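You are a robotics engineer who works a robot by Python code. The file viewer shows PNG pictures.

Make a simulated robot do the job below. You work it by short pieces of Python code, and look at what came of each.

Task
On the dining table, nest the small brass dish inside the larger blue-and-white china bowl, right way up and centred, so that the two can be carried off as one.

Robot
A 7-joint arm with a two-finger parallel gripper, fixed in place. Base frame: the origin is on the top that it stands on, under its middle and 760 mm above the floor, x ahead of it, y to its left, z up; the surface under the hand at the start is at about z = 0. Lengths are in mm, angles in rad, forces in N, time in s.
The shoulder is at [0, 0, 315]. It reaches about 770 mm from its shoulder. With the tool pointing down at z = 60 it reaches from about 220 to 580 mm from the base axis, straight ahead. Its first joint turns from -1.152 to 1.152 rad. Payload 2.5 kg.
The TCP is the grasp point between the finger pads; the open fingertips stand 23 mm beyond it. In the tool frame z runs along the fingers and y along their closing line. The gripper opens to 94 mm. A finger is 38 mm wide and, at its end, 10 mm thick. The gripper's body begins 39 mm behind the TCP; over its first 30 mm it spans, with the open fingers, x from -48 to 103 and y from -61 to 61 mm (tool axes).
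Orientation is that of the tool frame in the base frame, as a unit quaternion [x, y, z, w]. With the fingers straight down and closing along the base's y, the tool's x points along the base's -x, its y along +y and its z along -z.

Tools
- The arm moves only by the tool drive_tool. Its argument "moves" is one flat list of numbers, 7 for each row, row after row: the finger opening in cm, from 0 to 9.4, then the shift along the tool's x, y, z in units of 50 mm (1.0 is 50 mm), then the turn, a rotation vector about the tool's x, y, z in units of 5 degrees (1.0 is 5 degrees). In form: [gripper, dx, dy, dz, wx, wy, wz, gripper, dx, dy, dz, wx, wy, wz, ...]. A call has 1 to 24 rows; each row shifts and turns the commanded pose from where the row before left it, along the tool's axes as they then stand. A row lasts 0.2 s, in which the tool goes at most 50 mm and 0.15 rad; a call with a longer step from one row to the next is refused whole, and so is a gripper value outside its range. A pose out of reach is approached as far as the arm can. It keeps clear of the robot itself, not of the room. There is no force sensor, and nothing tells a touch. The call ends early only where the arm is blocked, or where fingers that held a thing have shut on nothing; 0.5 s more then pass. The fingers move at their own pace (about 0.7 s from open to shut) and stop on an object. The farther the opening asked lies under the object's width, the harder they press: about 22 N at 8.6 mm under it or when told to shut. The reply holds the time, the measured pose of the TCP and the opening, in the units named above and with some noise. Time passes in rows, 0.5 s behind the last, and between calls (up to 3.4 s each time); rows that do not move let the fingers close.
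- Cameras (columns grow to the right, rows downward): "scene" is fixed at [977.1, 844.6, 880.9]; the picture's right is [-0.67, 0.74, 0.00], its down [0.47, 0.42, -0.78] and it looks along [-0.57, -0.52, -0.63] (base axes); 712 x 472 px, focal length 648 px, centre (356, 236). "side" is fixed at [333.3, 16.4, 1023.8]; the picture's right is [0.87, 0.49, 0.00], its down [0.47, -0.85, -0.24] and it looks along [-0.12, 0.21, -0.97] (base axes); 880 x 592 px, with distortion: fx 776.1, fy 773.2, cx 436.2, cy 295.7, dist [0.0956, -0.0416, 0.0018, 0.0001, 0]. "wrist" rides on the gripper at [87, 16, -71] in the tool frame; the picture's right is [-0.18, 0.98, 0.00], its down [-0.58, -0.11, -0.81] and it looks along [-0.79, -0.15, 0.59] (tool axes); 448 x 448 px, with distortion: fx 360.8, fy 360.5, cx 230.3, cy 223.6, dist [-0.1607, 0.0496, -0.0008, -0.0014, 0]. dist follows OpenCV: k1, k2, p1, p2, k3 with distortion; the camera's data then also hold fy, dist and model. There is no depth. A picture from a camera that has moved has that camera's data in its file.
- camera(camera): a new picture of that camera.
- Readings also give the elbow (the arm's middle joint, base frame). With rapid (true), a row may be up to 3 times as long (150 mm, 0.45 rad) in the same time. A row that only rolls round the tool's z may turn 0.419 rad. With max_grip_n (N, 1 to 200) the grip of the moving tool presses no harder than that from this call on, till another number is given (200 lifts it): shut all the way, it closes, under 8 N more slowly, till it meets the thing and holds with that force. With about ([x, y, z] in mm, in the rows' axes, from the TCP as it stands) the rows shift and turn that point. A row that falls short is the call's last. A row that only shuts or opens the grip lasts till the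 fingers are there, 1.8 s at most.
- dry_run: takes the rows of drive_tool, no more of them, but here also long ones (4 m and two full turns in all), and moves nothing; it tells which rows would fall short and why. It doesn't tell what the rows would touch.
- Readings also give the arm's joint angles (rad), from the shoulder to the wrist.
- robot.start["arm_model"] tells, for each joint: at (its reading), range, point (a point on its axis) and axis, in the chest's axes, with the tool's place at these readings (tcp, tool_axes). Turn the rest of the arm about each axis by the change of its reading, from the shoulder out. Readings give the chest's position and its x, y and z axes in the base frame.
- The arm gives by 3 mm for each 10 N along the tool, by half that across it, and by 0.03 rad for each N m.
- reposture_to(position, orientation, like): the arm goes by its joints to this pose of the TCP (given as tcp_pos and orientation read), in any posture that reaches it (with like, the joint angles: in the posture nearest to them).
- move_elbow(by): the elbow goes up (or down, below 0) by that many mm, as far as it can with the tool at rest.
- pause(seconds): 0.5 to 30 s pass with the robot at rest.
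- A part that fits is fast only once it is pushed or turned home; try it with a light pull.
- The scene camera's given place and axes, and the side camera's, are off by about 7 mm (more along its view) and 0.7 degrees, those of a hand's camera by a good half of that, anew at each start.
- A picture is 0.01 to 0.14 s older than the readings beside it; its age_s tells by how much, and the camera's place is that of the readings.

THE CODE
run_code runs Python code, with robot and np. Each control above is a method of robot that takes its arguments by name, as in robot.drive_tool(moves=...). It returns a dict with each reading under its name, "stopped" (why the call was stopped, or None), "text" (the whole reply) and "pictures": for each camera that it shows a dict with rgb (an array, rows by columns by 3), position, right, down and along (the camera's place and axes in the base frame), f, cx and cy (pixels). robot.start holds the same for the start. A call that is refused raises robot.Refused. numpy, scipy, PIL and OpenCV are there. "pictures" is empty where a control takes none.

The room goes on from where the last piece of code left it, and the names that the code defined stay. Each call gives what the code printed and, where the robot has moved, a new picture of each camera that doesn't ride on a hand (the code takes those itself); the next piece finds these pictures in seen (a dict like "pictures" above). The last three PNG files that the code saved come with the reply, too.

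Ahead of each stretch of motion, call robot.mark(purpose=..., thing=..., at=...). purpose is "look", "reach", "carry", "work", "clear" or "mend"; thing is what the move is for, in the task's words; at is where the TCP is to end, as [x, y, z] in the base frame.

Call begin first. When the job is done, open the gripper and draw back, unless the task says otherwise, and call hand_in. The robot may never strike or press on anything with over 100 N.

Request:
begin()

```text
The code runs in /workdir/runs/start0.
t: 0.0
tcp_pos: [239.6, 301.7, 344.4]
orientation: [0.0, 1.0, 0.0, 0.001]
grip_width: 94.2
joint angles: [-0.869, 0.232, 0.035, 1.716, -0.009, 1.194, 0.908]
elbow: [63.3, 74.2, 600.1]
chest position: [0.2, 0.8, 314.6]
chest axes: [[1.0, -0.0002, 0.0], [0.0002, 1.0, 0.0], [0.0, 0.0, 1.0]]
at 0 s; pictures: scene, side
```

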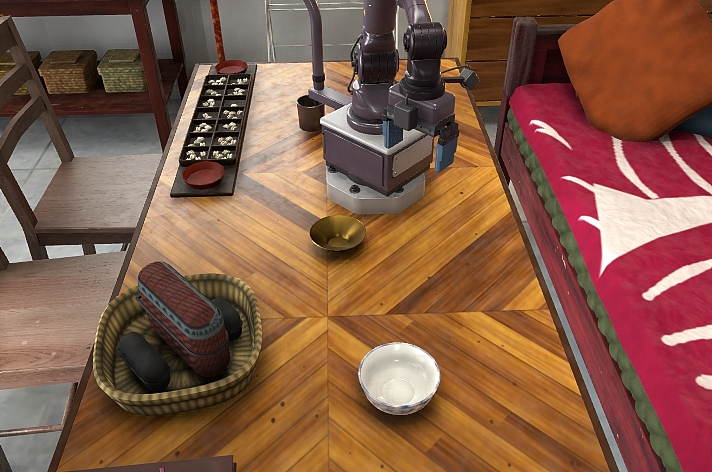

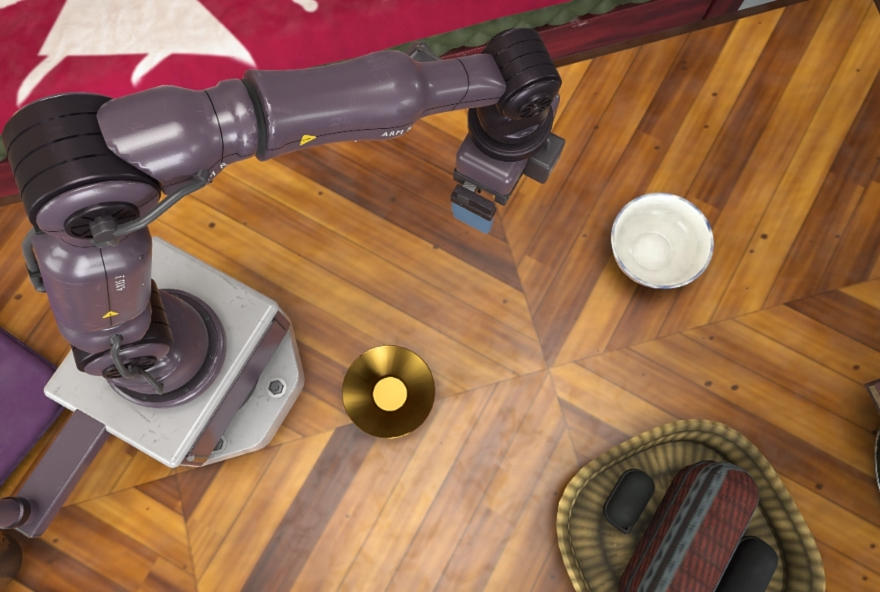

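```python
import json, cv2
from PIL import Image
s = robot.start
for k,v in s.items():
    if k!='pictures': print(k, v)
for k,p in s['pictures'].items():
    print(k, {a:b for a,b in p.items() if a!='rgb'}, p['rgb'].shape)
def crop(p, x0,y0,x1,y1, sc, name):
    im = Image.fromarray(p['rgb'][y0:y1,x0:x1]).resize(((x1-x0)*sc,(y1-y0)*sc), Image.BICUBIC)
    im.save(name); return im
P=s['pictures']
a=crop(P['scene'],290,195,390,275,8,'a.png')
b=crop(P['scene'],345,330,455,430,8,'b.png')
w=robot.camera(camera='wrist')
print({a:b for a,b in w['pictures']['wrist'].items() if a!='rgb'})
Image.fromarray(w['pictures']['wrist']['rgb']).resize((896,896)).save('w.png')
```

```text
stopped None
text t: 0.0
tcp_pos: [239.6, 301.7, 344.4]
orientation: [0.0, 1.0, 0.0, 0.001]
grip_width: 94.2
joint angles: [-0.869, 0.232, 0.035, 1.716, -0.009, 1.194, 0.908]
elbow: [63.3, 74.2, 600.1]
chest position: [0.2, 0.8, 314.6]
chest axes: [[1.0, -0.0002, 0.0], [0.0002, 1.0, 0.0], [0.0, 0.0, 1.0]]
t 0.0
tcp_pos [239.6, 301.7, 344.4]
orientation [0.0, 1.0, 0.0, 0.001]
grip_width 94.2
joint angles [-0.869, 0.232, 0.035, 1.716, -0.009, 1.194, 0.908]
elbow [63.3, 74.2, 600.1]
chest position [0.2, 0.8, 314.6]
chest axes [[1.0, -0.0002, 0.0], [0.0002, 1.0, 0.0], [0.0, 0.0, 1.0]]
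arm_model {'at': [-0.8697, 0.23283, 0.03526, 1.71583, -0.00873, 1.19311, 0.9074], 'range': [[-1.11701, 1.11701], [-1.46608, 2.05949], [-2.56563, 2.56563], [0.03491, 2.56563], [-2.86234, 2.86234], [-2.00713, 2.00713], [-3.00197, 3.00197]], 'point': [[0.0, 0.0, -115.0], [0.0, 0.0, 0.0], [13.4, 15.9, 87.6], [61.1, 73.8, 285.6], [122.4, 151.9, 275.7], [239.2, 301.3, 200.4], [239.2, 301.3, 136.4]], 'axis': [[0.0, 0.0, -1.0], [-0.7641, 0.6451, 0.0], [0.1488, 0.1763, 0.973], [-0.7858, 0.6185, 0.0081], [0.5726, 0.7323, -0.3687], [-0.7878, 0.6159, 0.0], [0.0, 0.0, -1.0]], 'slides': [False, False, False, False, False, False, False], 'tcp': [239.2, 301.3, 29.4], 'tool_axes': [[-1.0, 0.0002, 0.0], [0.0002, 1.0, 0.0], [0.0, 0.0, -1.0]]}
scene {'position': array([977.1, 844.6, 880.9]), 'right': array([-0.6731,  0.7396,  0.    ]), 'down': array([ 0.4654,  0.4236, -0.7771]), 'along': array([-0.5747, -0.5231, -0.6293]), 'f': 648.4, 'cx': 356.0, 'cy': 236.0, 'age_s': 0.043} (472, 712, 3)
wrist {'position': array([152.8, 317.4, 416.2]), 'right': array([ 1.845e-01,  9.828e-01, -8.000e-04]), 'down': array([ 0.5817, -0.1086,  0.8061]), 'along': array([ 0.7922, -0.1493, -0.5918]), 'f': 360.8, 'cx': 230.3, 'cy': 223.6, 'fy': 360.5, 'dist': array([-0.1607,  0.0496, -0.0008, -0.0014,  0.    ]), 'model': 'radial', 'age_s': 0.048} (448, 448, 3)
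side {'position': array([ 333.3,   16.4, 1023.8]), 'right': array([0.8739, 0.4861, 0.    ]), 'down': array([ 0.4722, -0.8488, -0.2378]), 'along': array([-0.1156,  0.2078, -0.9713]), 'f': 776.1, 'cx': 436.2, 'cy': 295.7, 'fy': 773.2, 'dist': array([ 0.0956, -0.0416,  0.0018,  0.0001,  0.    ]), 'model': 'radial', 'age_s': 0.042} (592, 880, 3)
{'position': array([152.8, 317.4, 416.2]), 'right': array([ 1.845e-01,  9.828e-01, -8.000e-04]), 'down': array([ 0.5817, -0.1086,  0.8061]), 'along': array([ 0.7922, -0.1493, -0.5918]), 'f': 360.8, 'cx': 230.3, 'cy': 223.6, 'fy': 360.5, 'dist': array([-0.1607,  0.0496, -0.0008, -0.0014,  0.    ]), 'model': 'radial', 'age_s': 0.048}
at 0 s; pictures: a.png, b.png, w.png
```

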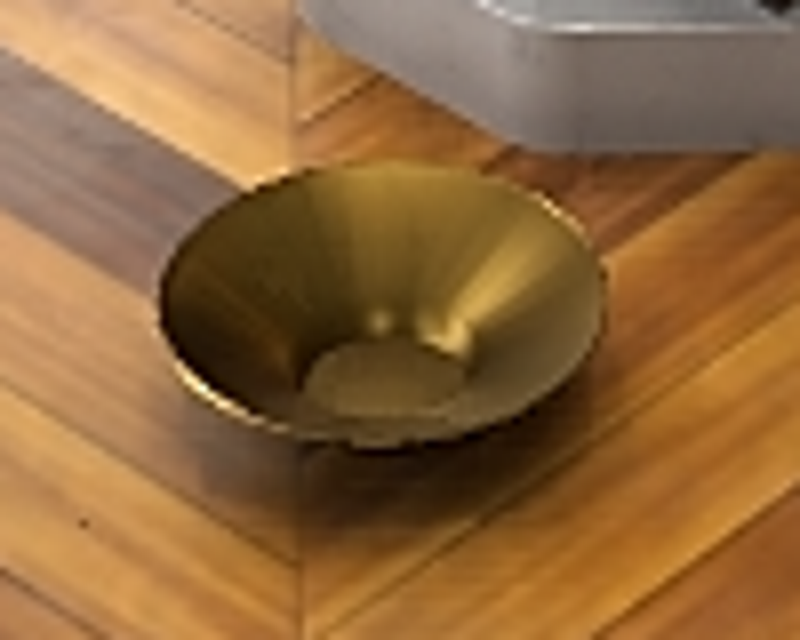

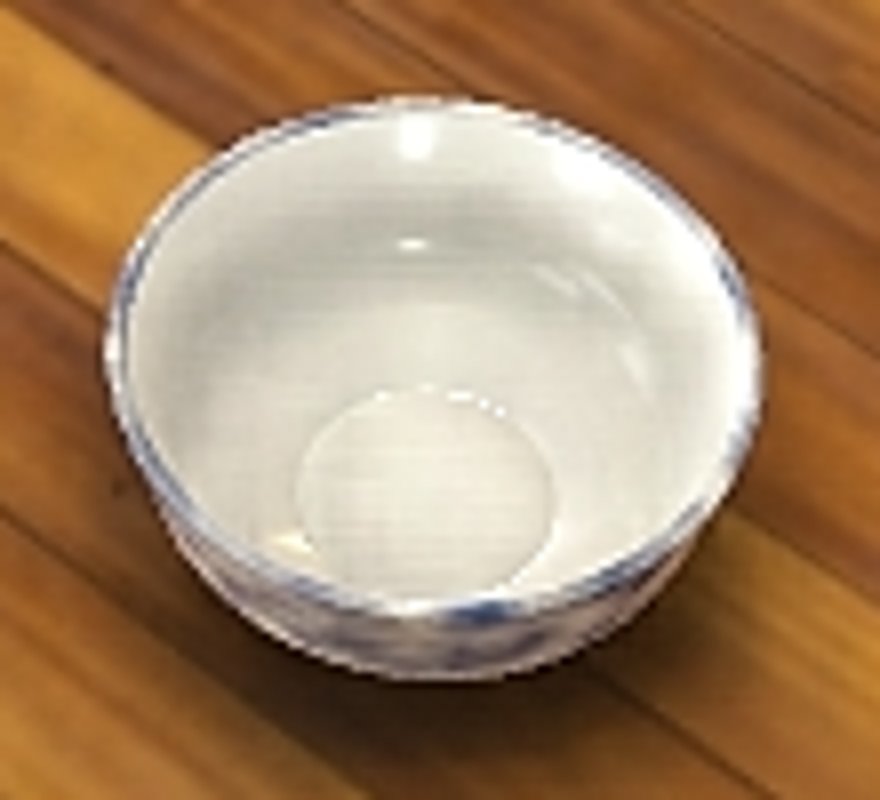

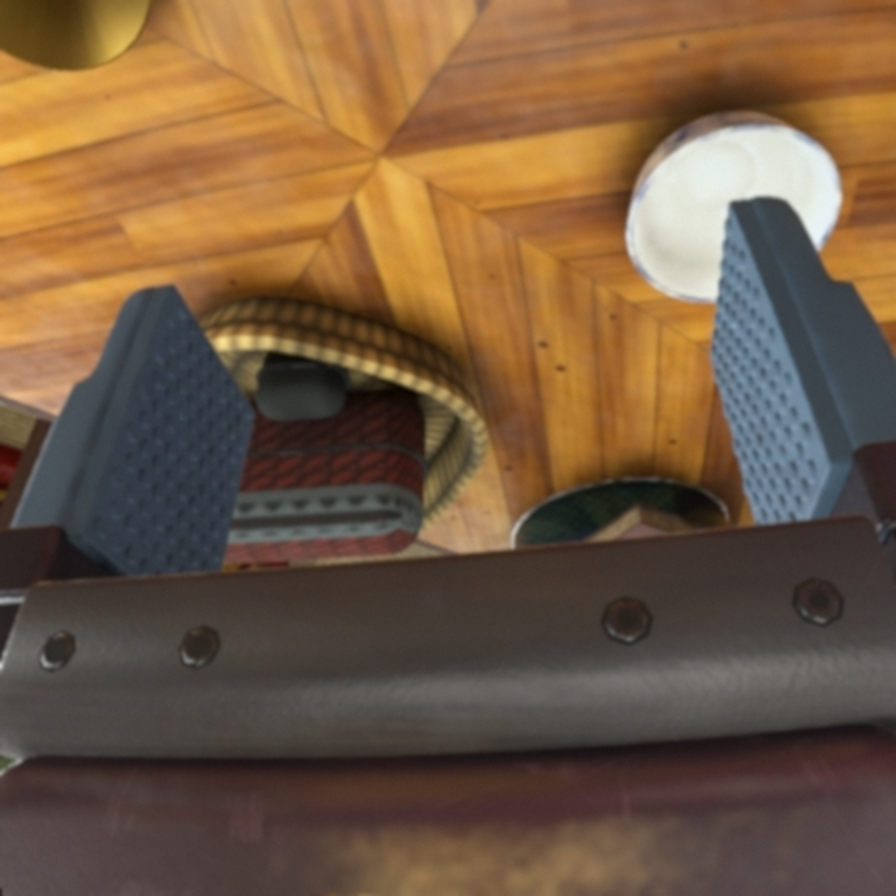

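```python
a=crop(P['side'],330,335,450,450,8,'a.png')
b=crop(P['side'],600,180,725,300,8,'b.png')
W0=w['pictures']['wrist']
c=crop(W0,300,40,440,170,7,'c.png')
```

```text
at 0 s; pictures: a.png, b.png, c.png
```

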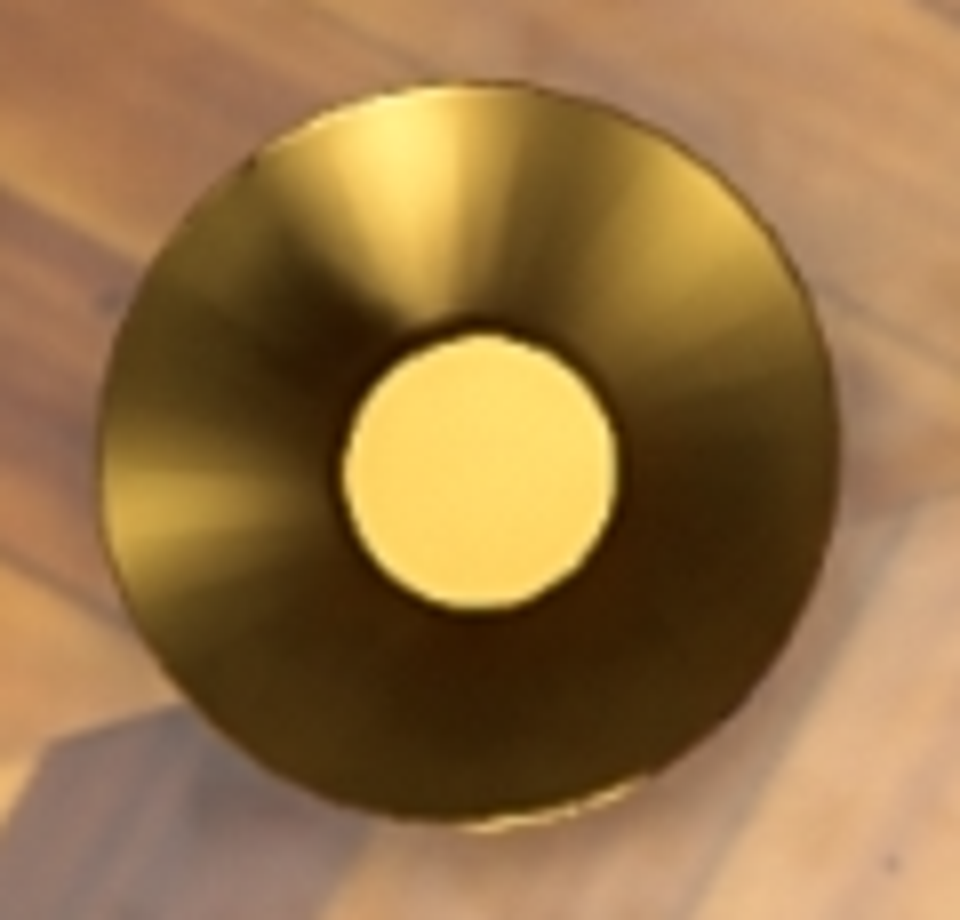

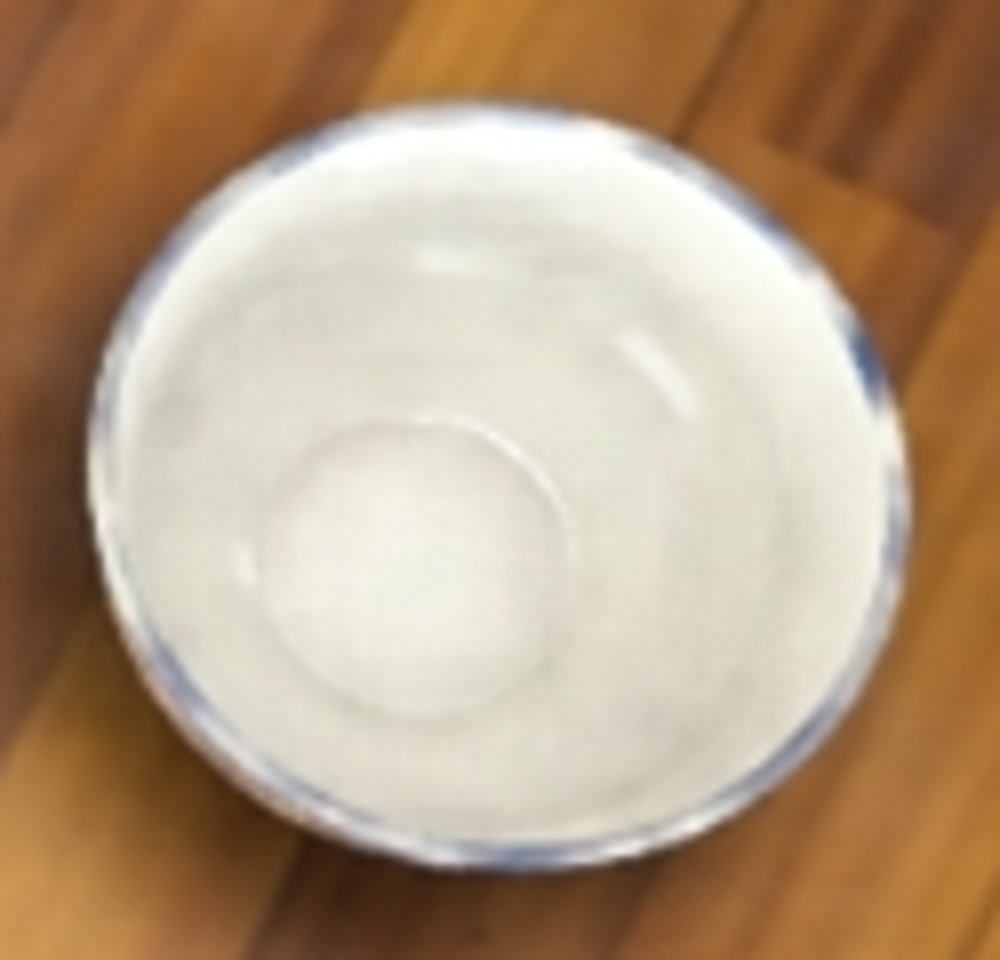

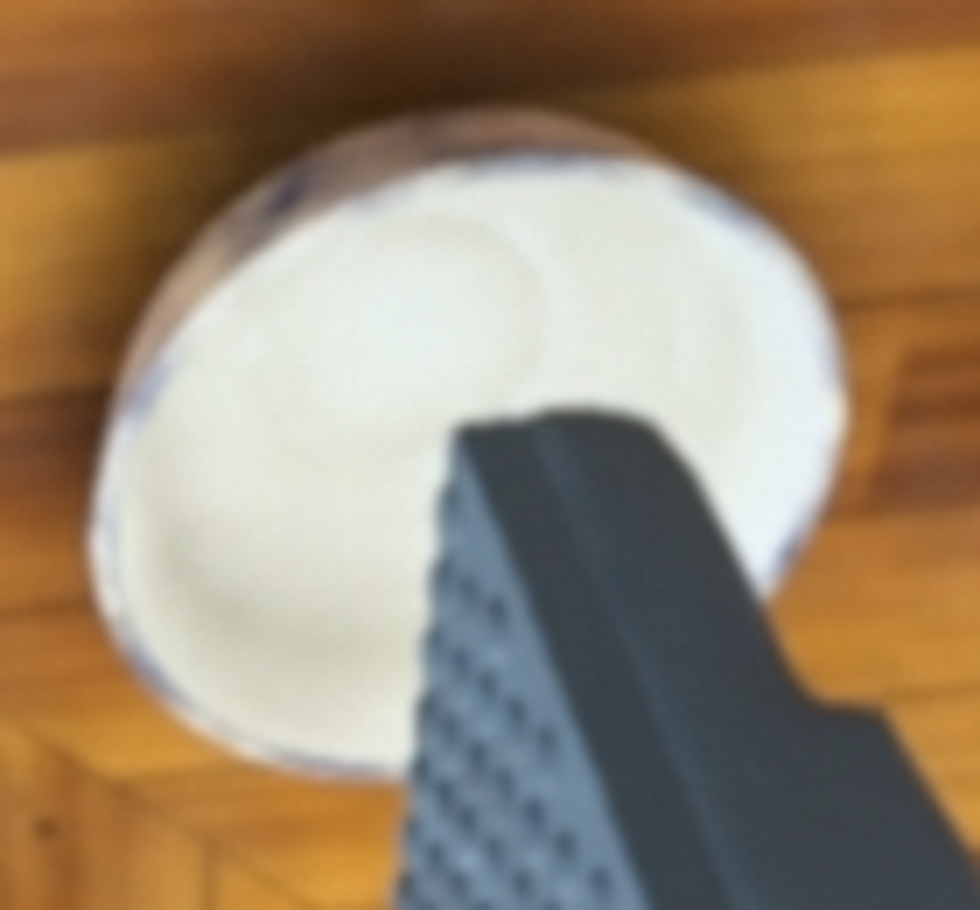

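```python
from scipy.optimize import least_squares
from scipy.spatial.transform import Rotation as Rot
def Kd(p):
    K=np.array([[p['f'],0,p['cx']],[0,p.get('fy',p['f']),p['cy']],[0,0,1.]])
    d=np.array(p.get('dist',np.zeros(5)),float)
    return K,d
def Rc(p): return np.array([p['right'],p['down'],p['along']],float)
def rays(p,uv):
    K,d=Kd(p); uv=np.array(uv,float).reshape(-1,1,2)
    n=cv2.undistortPointsIter(uv,K,d,None,None,(3,100,1e-9)).reshape(-1,2)
    r=np.c_[n,np.ones(len(n))]@Rc(p)
    return r/np.linalg.norm(r,axis=1)[:,None]
def proj(p,X):
    K,d=Kd(p); X=np.array(X,float).reshape(-1,3)
    c=(X-p['position'])@Rc(p).T
    return cv2.projectPoints(c,np.zeros(3),np.zeros(3),K,d)[0].reshape(-1,2)
def onz(p,uv,z):
    r=rays(p,uv); t=(z-p['position'][2])/r[:,2]
    return p['position']+r*t[:,None]
def un(pts,x0,y0,sc): return np.array(pts,float)/sc+[x0-0.5,y0-0.5]
dish_side=un([(470,79),(600,103),(700,160),(790,265),(838,430),(815,590),(750,700),(650,781),(490,832),(330,802),(200,712),(125,600),(98,460),(125,310),(200,200),(330,110)],330,335,8)
dishf_side=un([(480,333),(580,378),(618,470),(578,570),(480,610),(385,572),(342,470),(380,378)],330,335,8)
dish_scene=un([(157,300),(180,245),(240,195),(320,166),(390,159),(470,168),(550,200),(595,250),(607,300),(585,360),(530,408),(460,436),(380,446),(300,440),(230,418),(180,375)],290,195,8)
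dishf_scene=un([(303,385),(330,350),(385,337),(440,350),(468,385),(440,413),(385,421),(330,412)],290,195,8)
bowl_side=un([(480,100),(620,122),(740,185),(840,290),(900,420),(910,530),(880,650),(800,760),(680,840),(530,870),(380,850),(250,780),(150,660),(98,530),(88,440),(120,320),(200,205),(330,125)],600,180,8)
bowlf_side=un([(420,420),(530,470),(575,560),(540,670),(420,722),(300,675),(255,565),(305,460)],600,180,8)
bowl_scene=un([(420,96),(550,115),(660,180),(735,270),(762,370),(740,470),(670,555),(560,607),(430,623),(300,597),(190,525),(125,430),(105,345),(135,245),(210,160),(310,113)],345,330,8)
bowlf_scene=un([(425,388),(515,420),(556,495),(520,575),(335,580),(295,490),(335,420)],345,330,8)
bowl_wr=un([(520,152),(650,163),(760,215),(825,305),(848,410),(820,520),(775,595),(390,780),(280,768),(170,712),(105,620),(88,540),(120,410),(200,300),(330,205),(430,168)],300,40,7)
def circ(xy):
    A=np.c_[2*xy,np.ones(len(xy))]; s=np.linalg.lstsq(A,(xy**2).sum(1),rcond=None)[0]
    r=np.sqrt(s[2]+s[0]**2+s[1]**2); return s[0],s[1],r,np.std(np.linalg.norm(xy-s[:2],axis=1))
def fit(obs,x0):
    def f(x):
        return np.concatenate([np.linalg.norm(onz(p,uv,x[2])[:,:2]-x[:2],axis=1)-x[3] for p,uv in obs])
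    r=least_squares(f,x0); return r.x.round(1), np.std(r.fun).round(2)
print('dish',fit([(P['side'],dish_side),(P['scene'],dish_scene)],[230,90,30,60]))
print('dishf',fit([(P['side'],dishf_side),(P['scene'],dishf_scene)],[230,90,30,60]))
print('bowl',fit([(P['side'],bowl_side),(P['scene'],bowl_scene)],[430,430,60,60]))
print('bowl3',fit([(P['side'],bowl_side),(P['scene'],bowl_scene),(W0,bowl_wr)],[430,430,60,60]))
print('bowlf',fit([(P['side'],bowlf_side),(P['scene'],bowlf_scene)],[430,430,10,30]))
for z in (20,30,40,50):
    print(z,'dish',np.round(circ(onz(P['side'],dish_side,z)[:,:2]),1),np.round(circ(onz(P['scene'],dish_scene,z)[:,:2]),1))
for z in (50,60,70,80):
    print(z,'bowl',np.round(circ(onz(P['side'],bowl_side,z)[:,:2]),1),np.round(circ(onz(P['scene'],bowl_scene,z)[:,:2]),1),np.round(circ(onz(W0,bowl_wr,z)[:,:2]),1))
crop(P['side'],480,200,800,420,4,'a.png')
crop(P['scene'],290,240,530,440,5,'b.png')
crop(W0,100,0,448,260,4,'c.png')
```

```text
dish (array([218.2,  93.1,  27.7,  60.1]), np.float64(3.69))
dishf (array([ 2.183e+02,  9.300e+01, -2.000e-01,  2.160e+01]), np.float64(4.33))
bowl (array([434.3, 437.8,  48.5,  66.4]), np.float64(3.24))
bowl3 (array([436.9, 436.1,  52. ,  66.3]), np.float64(3.78))
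bowlf (array([433.9, 437.5,  -0.5,  27.6]), np.float64(3.62))
20 dish [221.2  90.5  60.1   0.4] [207.2  89.8  60.8   0.9]
30 dish [222.3  89.8  59.5   0.4] [216.2  98.6  60.1   0.9]
40 dish [223.4  89.   58.9   0.4] [225.1 107.4  59.4   0.9]
50 dish [224.6  88.3  58.3   0.4] [234.1 116.1  58.7   0.8]
50 bowl [4.375e+02 4.343e+02 6.600e+01 4.000e-01] [431.6 441.5  66.5   0.5] [4.421e+02 4.338e+02 6.740e+01 3.000e-01]
60 bowl [4.364e+02 4.300e+02 6.530e+01 4.000e-01] [438.2 446.3  65.7   0.5] [4.342e+02 4.306e+02 6.550e+01 3.000e-01]
70 bowl [4.354e+02 4.257e+02 6.460e+01 4.000e-01] [444.8 451.2  64.9   0.5] [4.263e+02 4.275e+02 6.370e+01 3.000e-01]
80 bowl [4.343e+02 4.214e+02 6.390e+01 4.000e-01] [451.3 456.   64.1   0.5] [4.184e+02 4.243e+02 6.180e+01 3.000e-01]
at 0 s; pictures: a.png, b.png, c.png
```

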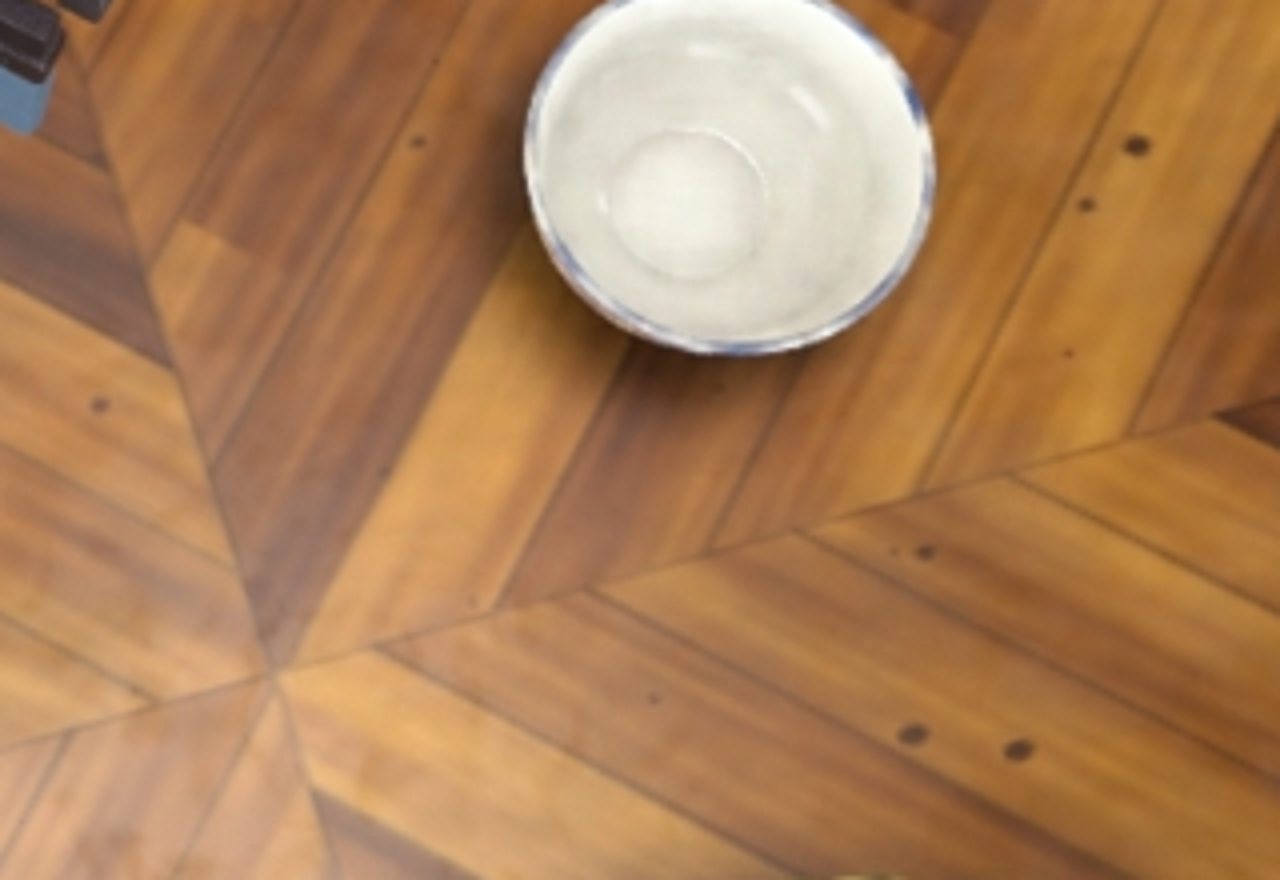

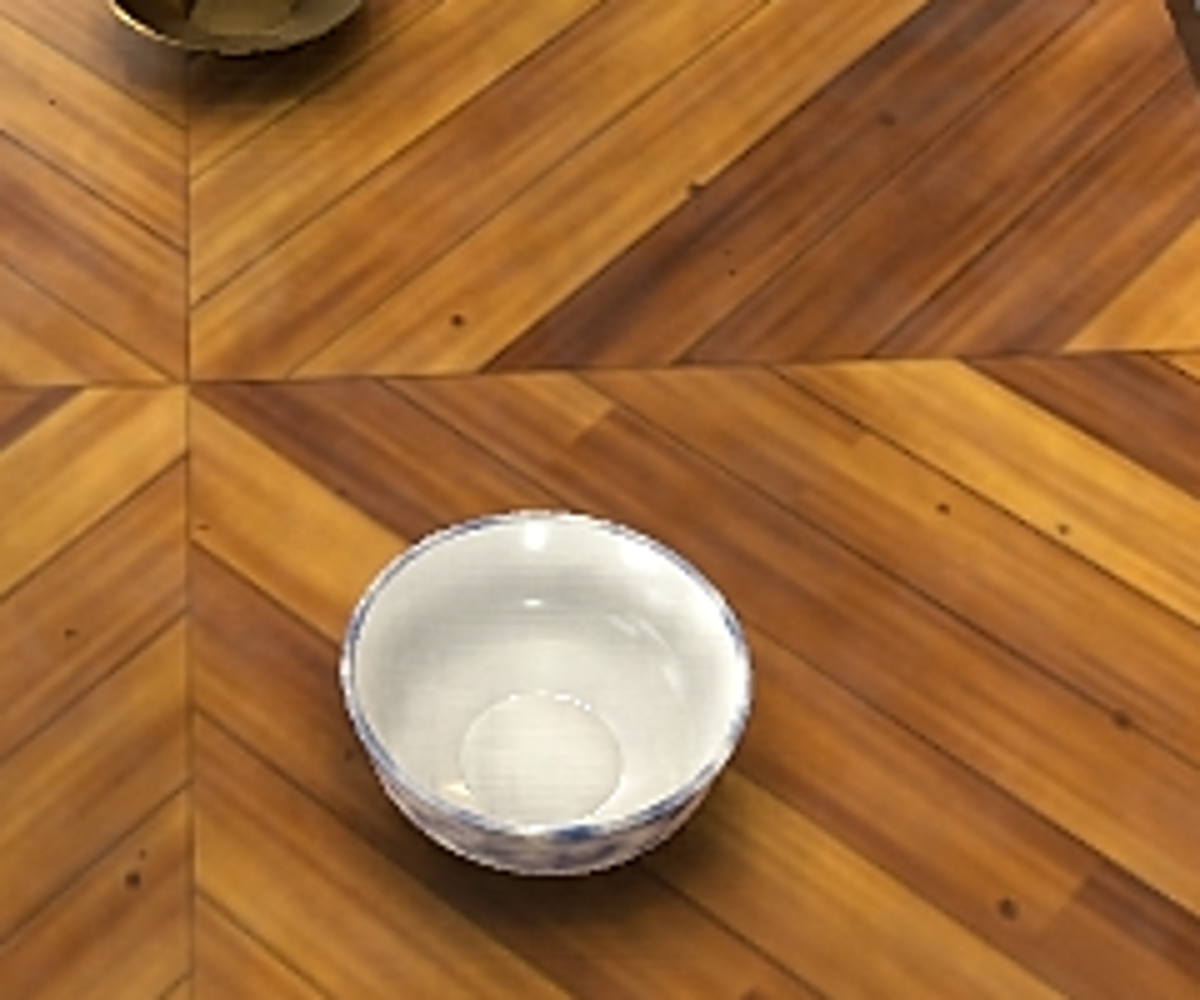

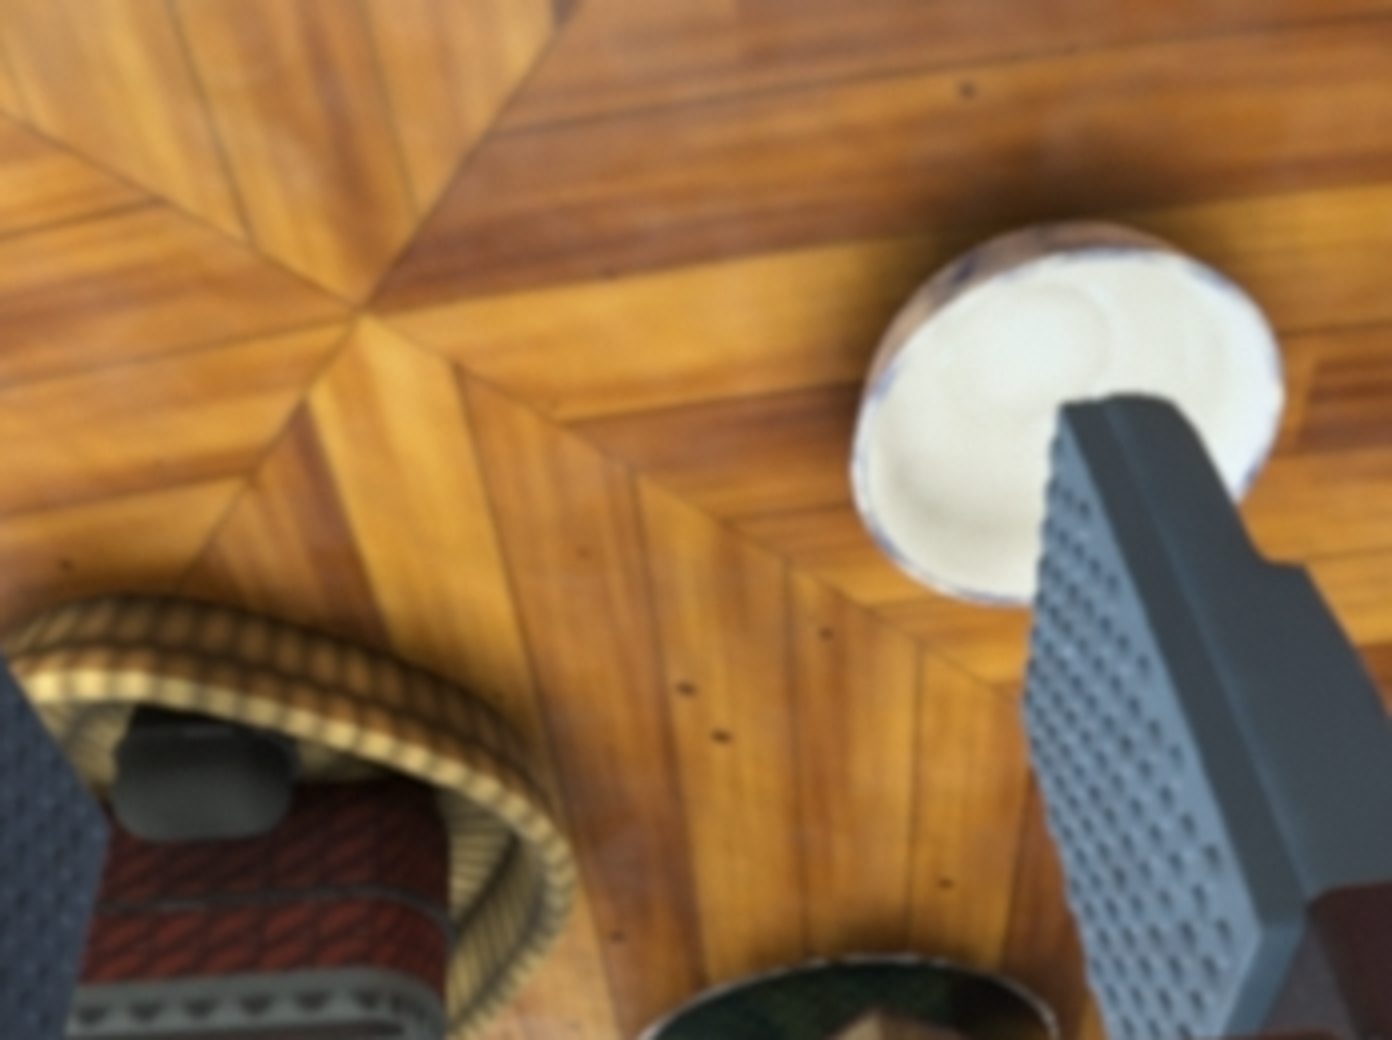

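```python
np.set_printoptions(suppress=True,precision=2,linewidth=150)
def rect(p,x0=0,x1=800,y0=-250,y1=750,res=1.0,z=0):
    xs=np.arange(x0,x1,res); ys=np.arange(y0,y1,res)
    X,Y=np.meshgrid(xs,ys)
    pts=np.c_[X.ravel(),Y.ravel(),np.full(X.size,z)]
    c=(pts-p['position'])@Rc(p).T
    x=c[:,0]/c[:,2]; y=c[:,1]/c[:,2]; K,d=Kd(p); r2=x*x+y*y
    k=1+d[0]*r2+d[1]*r2**2
    u=K[0,0]*(x*k+2*d[2]*x*y+d[3]*(r2+2*x*x))+K[0,2]; v=K[1,1]*(y*k+d[2]*(r2+2*y*y)+2*d[3]*x*y)+K[1,2]
    bad=(c[:,2]<=0)|(r2>1.3); u[bad]=-100; v[bad]=-100
    return cv2.remap(p['rgb'],u.reshape(X.shape).astype('f4'),v.reshape(X.shape).astype('f4'),cv2.INTER_CUBIC)
ims=[rect(p) for p in (P['side'],P['scene'],W0)]
Image.fromarray(np.hstack([i[::-1] for i in ims])).resize((1800,750)).save('a.png')
crop(P['scene'],360,20,490,190,6,'b.png')
crop(P['side'],430,90,580,250,6,'c.png')
```

```text
at 0 s; pictures: a.png, b.png, c.png
```

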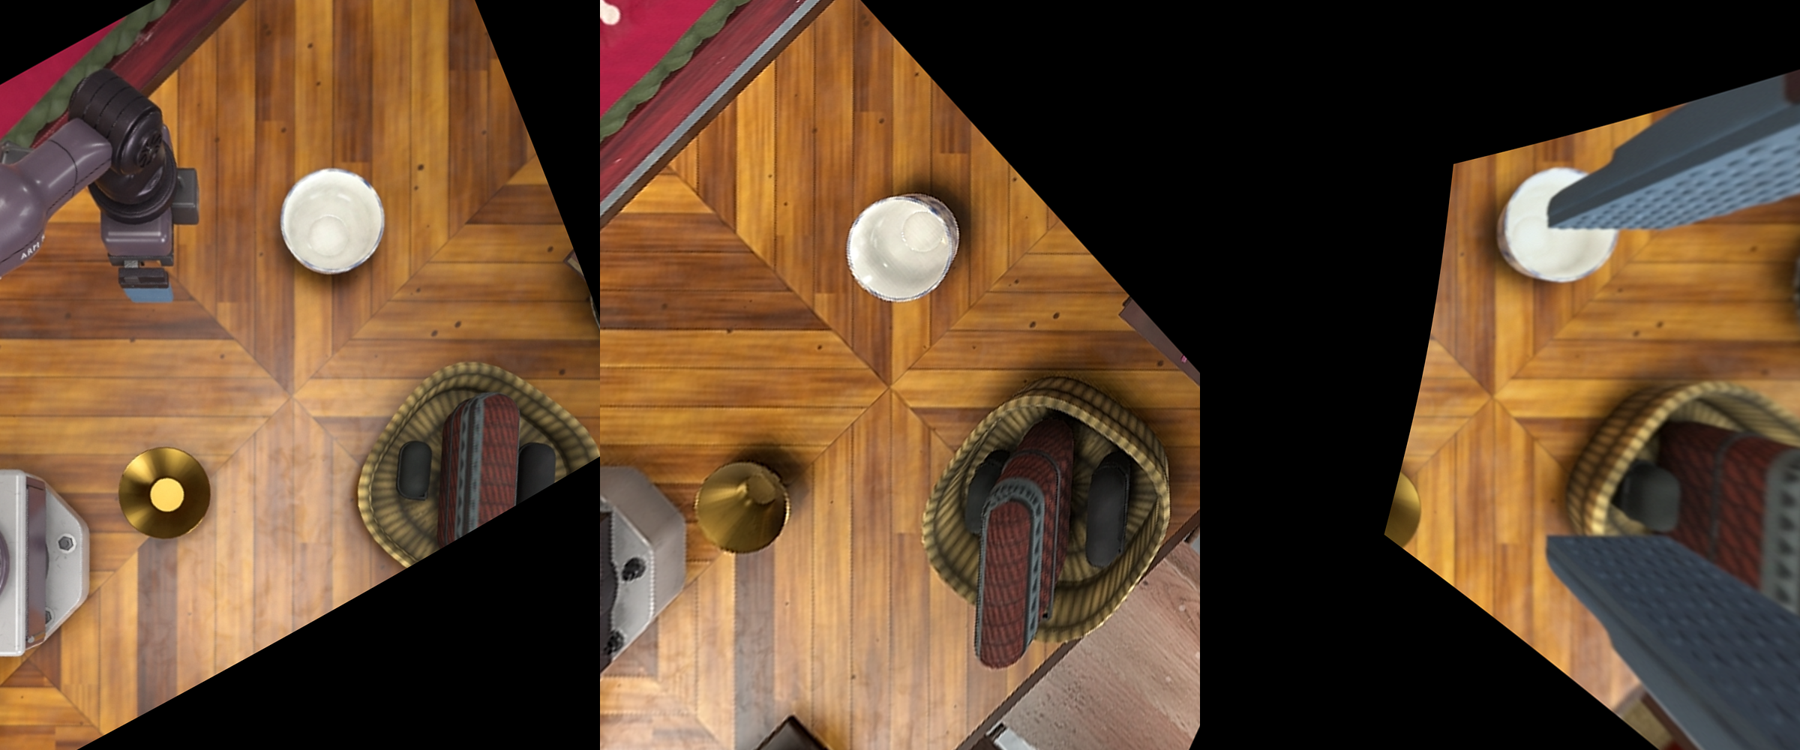

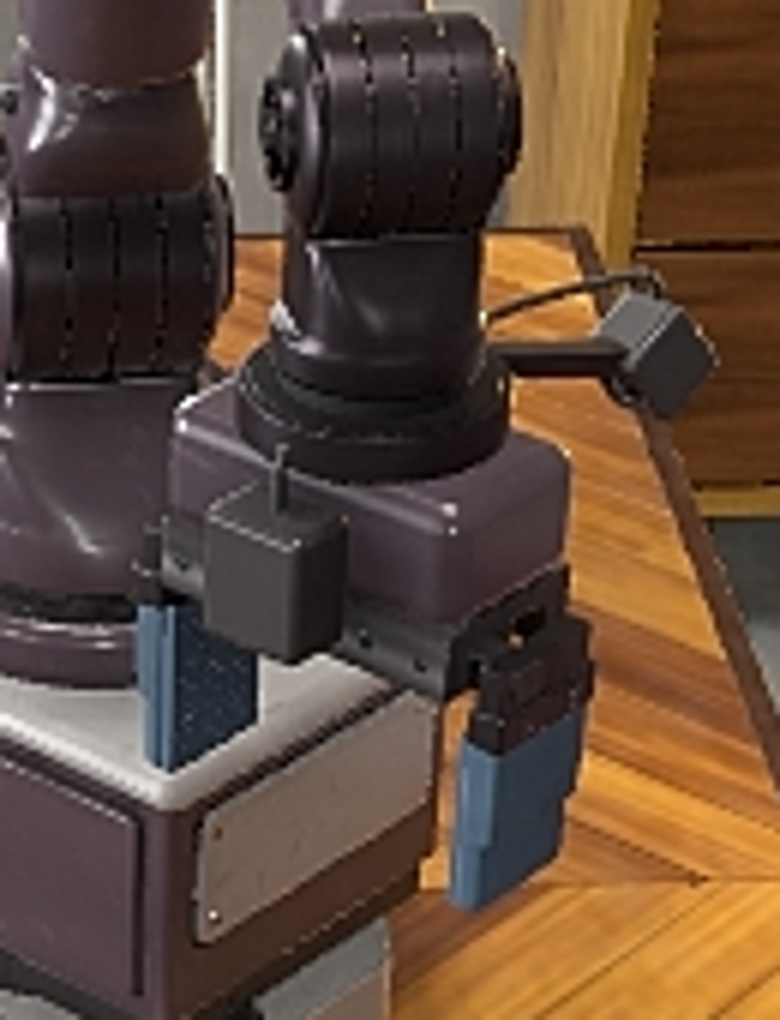

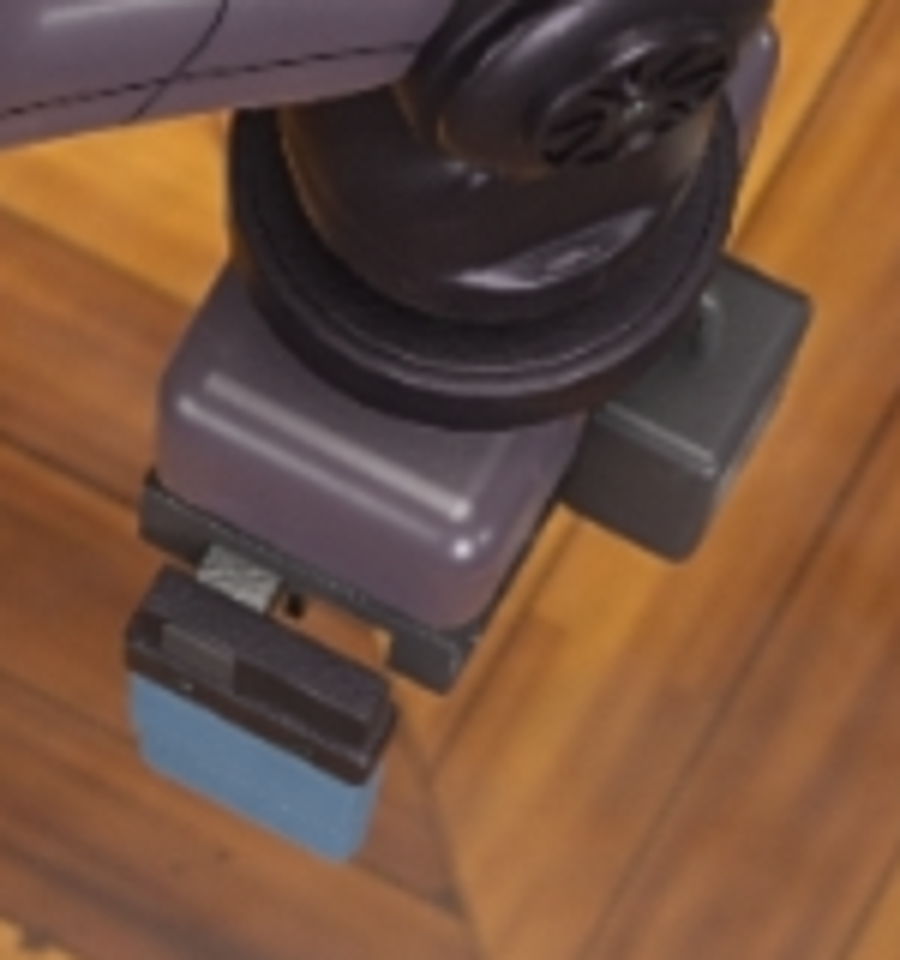

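```python
X0,Y0=0,-250
def hp(im,s1=1.2,s2=5):
    g=np.log(cv2.cvtColor(im,cv2.COLOR_RGB2GRAY).astype('f4')+10)
    return cv2.GaussianBlur(g,(0,0),s1)-cv2.GaussianBlur(g,(0,0),s2)
def woodmask(im,excl=True):
    h=cv2.cvtColor(cv2.GaussianBlur(im,(0,0),1.5),cv2.COLOR_RGB2HSV)
    m=(h[...,0]>=5)&(h[...,0]<=22)&(h[...,1]>60)&(h[...,2]>60)
    yy,xx=np.mgrid[0:im.shape[0],0:im.shape[1]]; xx=xx+X0; yy=yy+Y0
    m&=np.hypot(xx-640,yy-80)>190
    if excl: m&=np.hypot(xx-210,yy-85)>85
    return m
def match(pa,pb,hw=20,sr=22,step=20,thr=0.72,excl=True):
    A=rect(pa);B=rect(pb); a=hp(A);b=hp(B); ma=woodmask(A,excl); mb=woodmask(B,excl); out=[]
    for y in range(hw+sr,a.shape[0]-hw-sr,step):
        for x in range(hw+sr,a.shape[1]-hw-sr,step):
            if ma[y-hw-3:y+hw+4,x-hw-3:x+hw+4].mean()<0.995: continue
            r=cv2.matchTemplate(b[y-hw-sr:y+hw+sr+1,x-hw-sr:x+hw+sr+1],a[y-hw:y+hw+1,x-hw:x+hw+1],cv2.TM_CCOEFF_NORMED)
            j,i=np.unravel_index(r.argmax(),r.shape)
            if r[j,i]<thr or min(i,j)<2 or max(i,j)>2*sr-2: continue
            yb,xb=y+j-sr,x+i-sr
            if mb[yb-hw:yb+hw+1,xb-hw:xb+hw+1].mean()<0.995: continue
            H=np.array([[r[j,i+1]+r[j,i-1]-2*r[j,i],(r[j+1,i+1]+r[j-1,i-1]-r[j+1,i-1]-r[j-1,i+1])/4],[0,r[j+1,i]+r[j-1,i]-2*r[j,i]]]);H[1,0]=H[0,1]
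            if np.linalg.eigvalsh(-H)[0]<0.025: continue
            d=-np.linalg.solve(H,[(r[j,i+1]-r[j,i-1])/2,(r[j+1,i]-r[j-1,i])/2])
            out.append([x+X0,y+Y0,xb+d[0]+X0,yb+d[1]+Y0])
    out=np.array(out)
    if len(out)<8: return np.zeros((0,2)),np.zeros((0,2))
    Hh,inl=cv2.findHomography(out[:,:2],out[:,2:],cv2.RANSAC,1.2); out=out[inl.ravel()>0]
    z=np.zeros((len(out),1))
    return proj(pa,np.c_[out[:,:2],z]),proj(pb,np.c_[out[:,2:],z])
m_ss=match(P['side'],P['scene']); m_sw=match(P['side'],W0); m_cw=match(P['scene'],W0)
print(len(m_ss[0]),len(m_sw[0]),len(m_cw[0]))
def adj(p,x):
    # x: shift in camera axes (mm), rotation in camera axes (rad)
    q=dict(p); R=Rc(p); q['position']=p['position']+x[:3]@R
    R2=Rot.from_rotvec(x[3:]).as_matrix().T@R
    q['right'],q['down'],q['along']=R2; return q
def cres(p,uv,c): return np.linalg.norm(onz(p,uv,c[2])[:,:2]-c[:2],axis=1)-c[3]
sf=np.array([5,5,9,.008,.008,.008]); sw=sf*0.55
def f(x):
    a=adj(P['side'],x[0:6]); b=adj(P['scene'],x[6:12]); c=adj(W0,x[12:18]); zt=x[18]
    r=[x[0:6]/sf,x[6:12]/sf,x[12:18]/sw,[zt/0.5]]
    for (u,v),p,q in ((m_ss,a,b),(m_sw,a,c),(m_cw,b,c)):
        if len(u): r.append((onz(p,u,zt)-onz(q,v,zt))[:,:2].ravel()/0.7)
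    D=x[19:23]; B=x[23:27]
    r+= [cres(a,dish_side,D)/.7,cres(b,dish_scene,D)/1,cres(a,bowl_side,B)/.7,cres(b,bowl_scene,B)/1,cres(c,bowl_wr,B)/1]
    Df=np.r_[D[:2],x[27:29]]; Bf=np.r_[B[:2],x[29:31]]
    r+= [cres(a,dishf_side,Df)/.7,cres(b,dishf_scene,Df)/1.5,cres(a,bowlf_side,Bf)/1,cres(b,bowlf_scene,Bf)/1]
    return np.concatenate(r)
x0=np.r_[np.zeros(19),220,90,33,60,437,435,57,66,3,21,5,27]
r=least_squares(f,x0,x_scale=np.r_[sf,sf,sw,np.ones(13)]); x=r.x
sd=np.sqrt(np.diag(np.linalg.inv(r.jac.T@r.jac)))
print('rms',np.std(r.fun))
for n,sl in (('side',slice(0,6)),('scene',slice(6,12)),('wrist',slice(12,18))): print(n,x[sl][:3],np.degrees(x[sl][3:]))
print('dish',x[19:23],sd[19:23],'floor',x[27:29]); print('bowl',x[23:27],sd[23:27],'floor',x[29:31])
cal=x.copy()
```

```text
112 47 52
rms 0.42956557471645734
side [-0.05  2.05  0.94] [0.16 0.04 0.01]
scene [-0.91 -3.06  5.54] [-0.   -0.43  0.17]
wrist [ 1.41 -0.32  0.81] [ 0.16 -0.03 -0.05]
dish [222.99  90.43  33.63  59.4 ] [2.95 2.52 0.6  0.32] floor [ 6.   21.98]
bowl [437.07 433.04  54.43  65.86] [2.71 2.43 0.6  0.33] floor [ 6.12 27.14]
at 0 s; pictures: none, as the robot has not moved
```

```python
SIDE=adj(P['side'],cal[0:6]); SCENE=adj(P['scene'],cal[6:12]); W0c=adj(W0,cal[12:18])
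D=cal[19:23]; B=cal[23:27]
sil_sc=un([(150,500),(185,565),(230,615),(290,653),(360,676),(440,683),(520,672),(590,643),(650,598),(700,540)],345,330,8)
sil_w=un([(130,345),(175,260),(240,195),(320,145),(400,114),(480,103),(560,115),(630,143)],300,40,7)
for z in range(10,56,5):
    print(z,[np.linalg.norm(onz(p,uv,z)[:,:2]-B[:2],axis=1).min().round(1) for p,uv in ((SCENE,sil_sc),(W0c,sil_w))])
def Rtool(az,slope):
    a=np.radians(az); s=np.radians(slope)
    z=np.array([np.cos(a)*np.cos(s),np.sin(a)*np.cos(s),-np.sin(s)])
    xx=np.array([-np.sin(a),np.cos(a),0]); return np.c_[xx,np.cross(z,xx),z]
def rows_for(p0,R0,poses):
    rows=[]
    for p,R,g in poses:
        rows+= [g/10]+list(R0.T@(p-p0)/50)+list(np.degrees(Rot.from_matrix(R0.T@R).as_rotvec())/5)
        p0,R0=p,R
    return [float(v) for v in rows]
p0=np.array(s['tcp_pos']); R0=Rot.from_quat(s['orientation']).as_matrix()
for az,az2 in ((110,90),(120,80),(130,70)):
    R=Rtool(az,37); u=np.array([np.cos(np.radians(az)),np.sin(np.radians(az)),0])
    g=D[:3]-u*D[3]-R[:,2]*9
    R2=Rtool(az2,45); u2=np.array([np.cos(np.radians(az2)),np.sin(np.radians(az2)),0])
    q=B[:3]-u2*66+[0,0,20]
    poses=[(g-R[:,2]*50,R,30),(g,R,30),(g+[0,0,70],R,30),(q+[0,0,50],R2,30),(q,R2,30),(q,Rtool(az2,80),30)]
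    print(az,az2,robot.dry_run(moves=rows_for(p0,R0,poses))['text'])
```

```text
10 [np.float64(48.1), np.float64(49.0)]
15 [np.float64(51.7), np.float64(52.2)]
20 [np.float64(54.8), np.float64(55.4)]
25 [np.float64(57.3), np.float64(57.0)]
30 [np.float64(59.5), np.float64(58.6)]
35 [np.float64(61.2), np.float64(60.4)]
40 [np.float64(62.7), np.float64(62.3)]
45 [np.float64(64.5), np.float64(64.4)]
50 [np.float64(66.4), np.float64(66.6)]
55 [np.float64(68.5), np.float64(68.9)]
110 90 every row is in reach
120 80 every row is in reach
130 70 every row is in reach
at 0 s; pictures: scene, side
```

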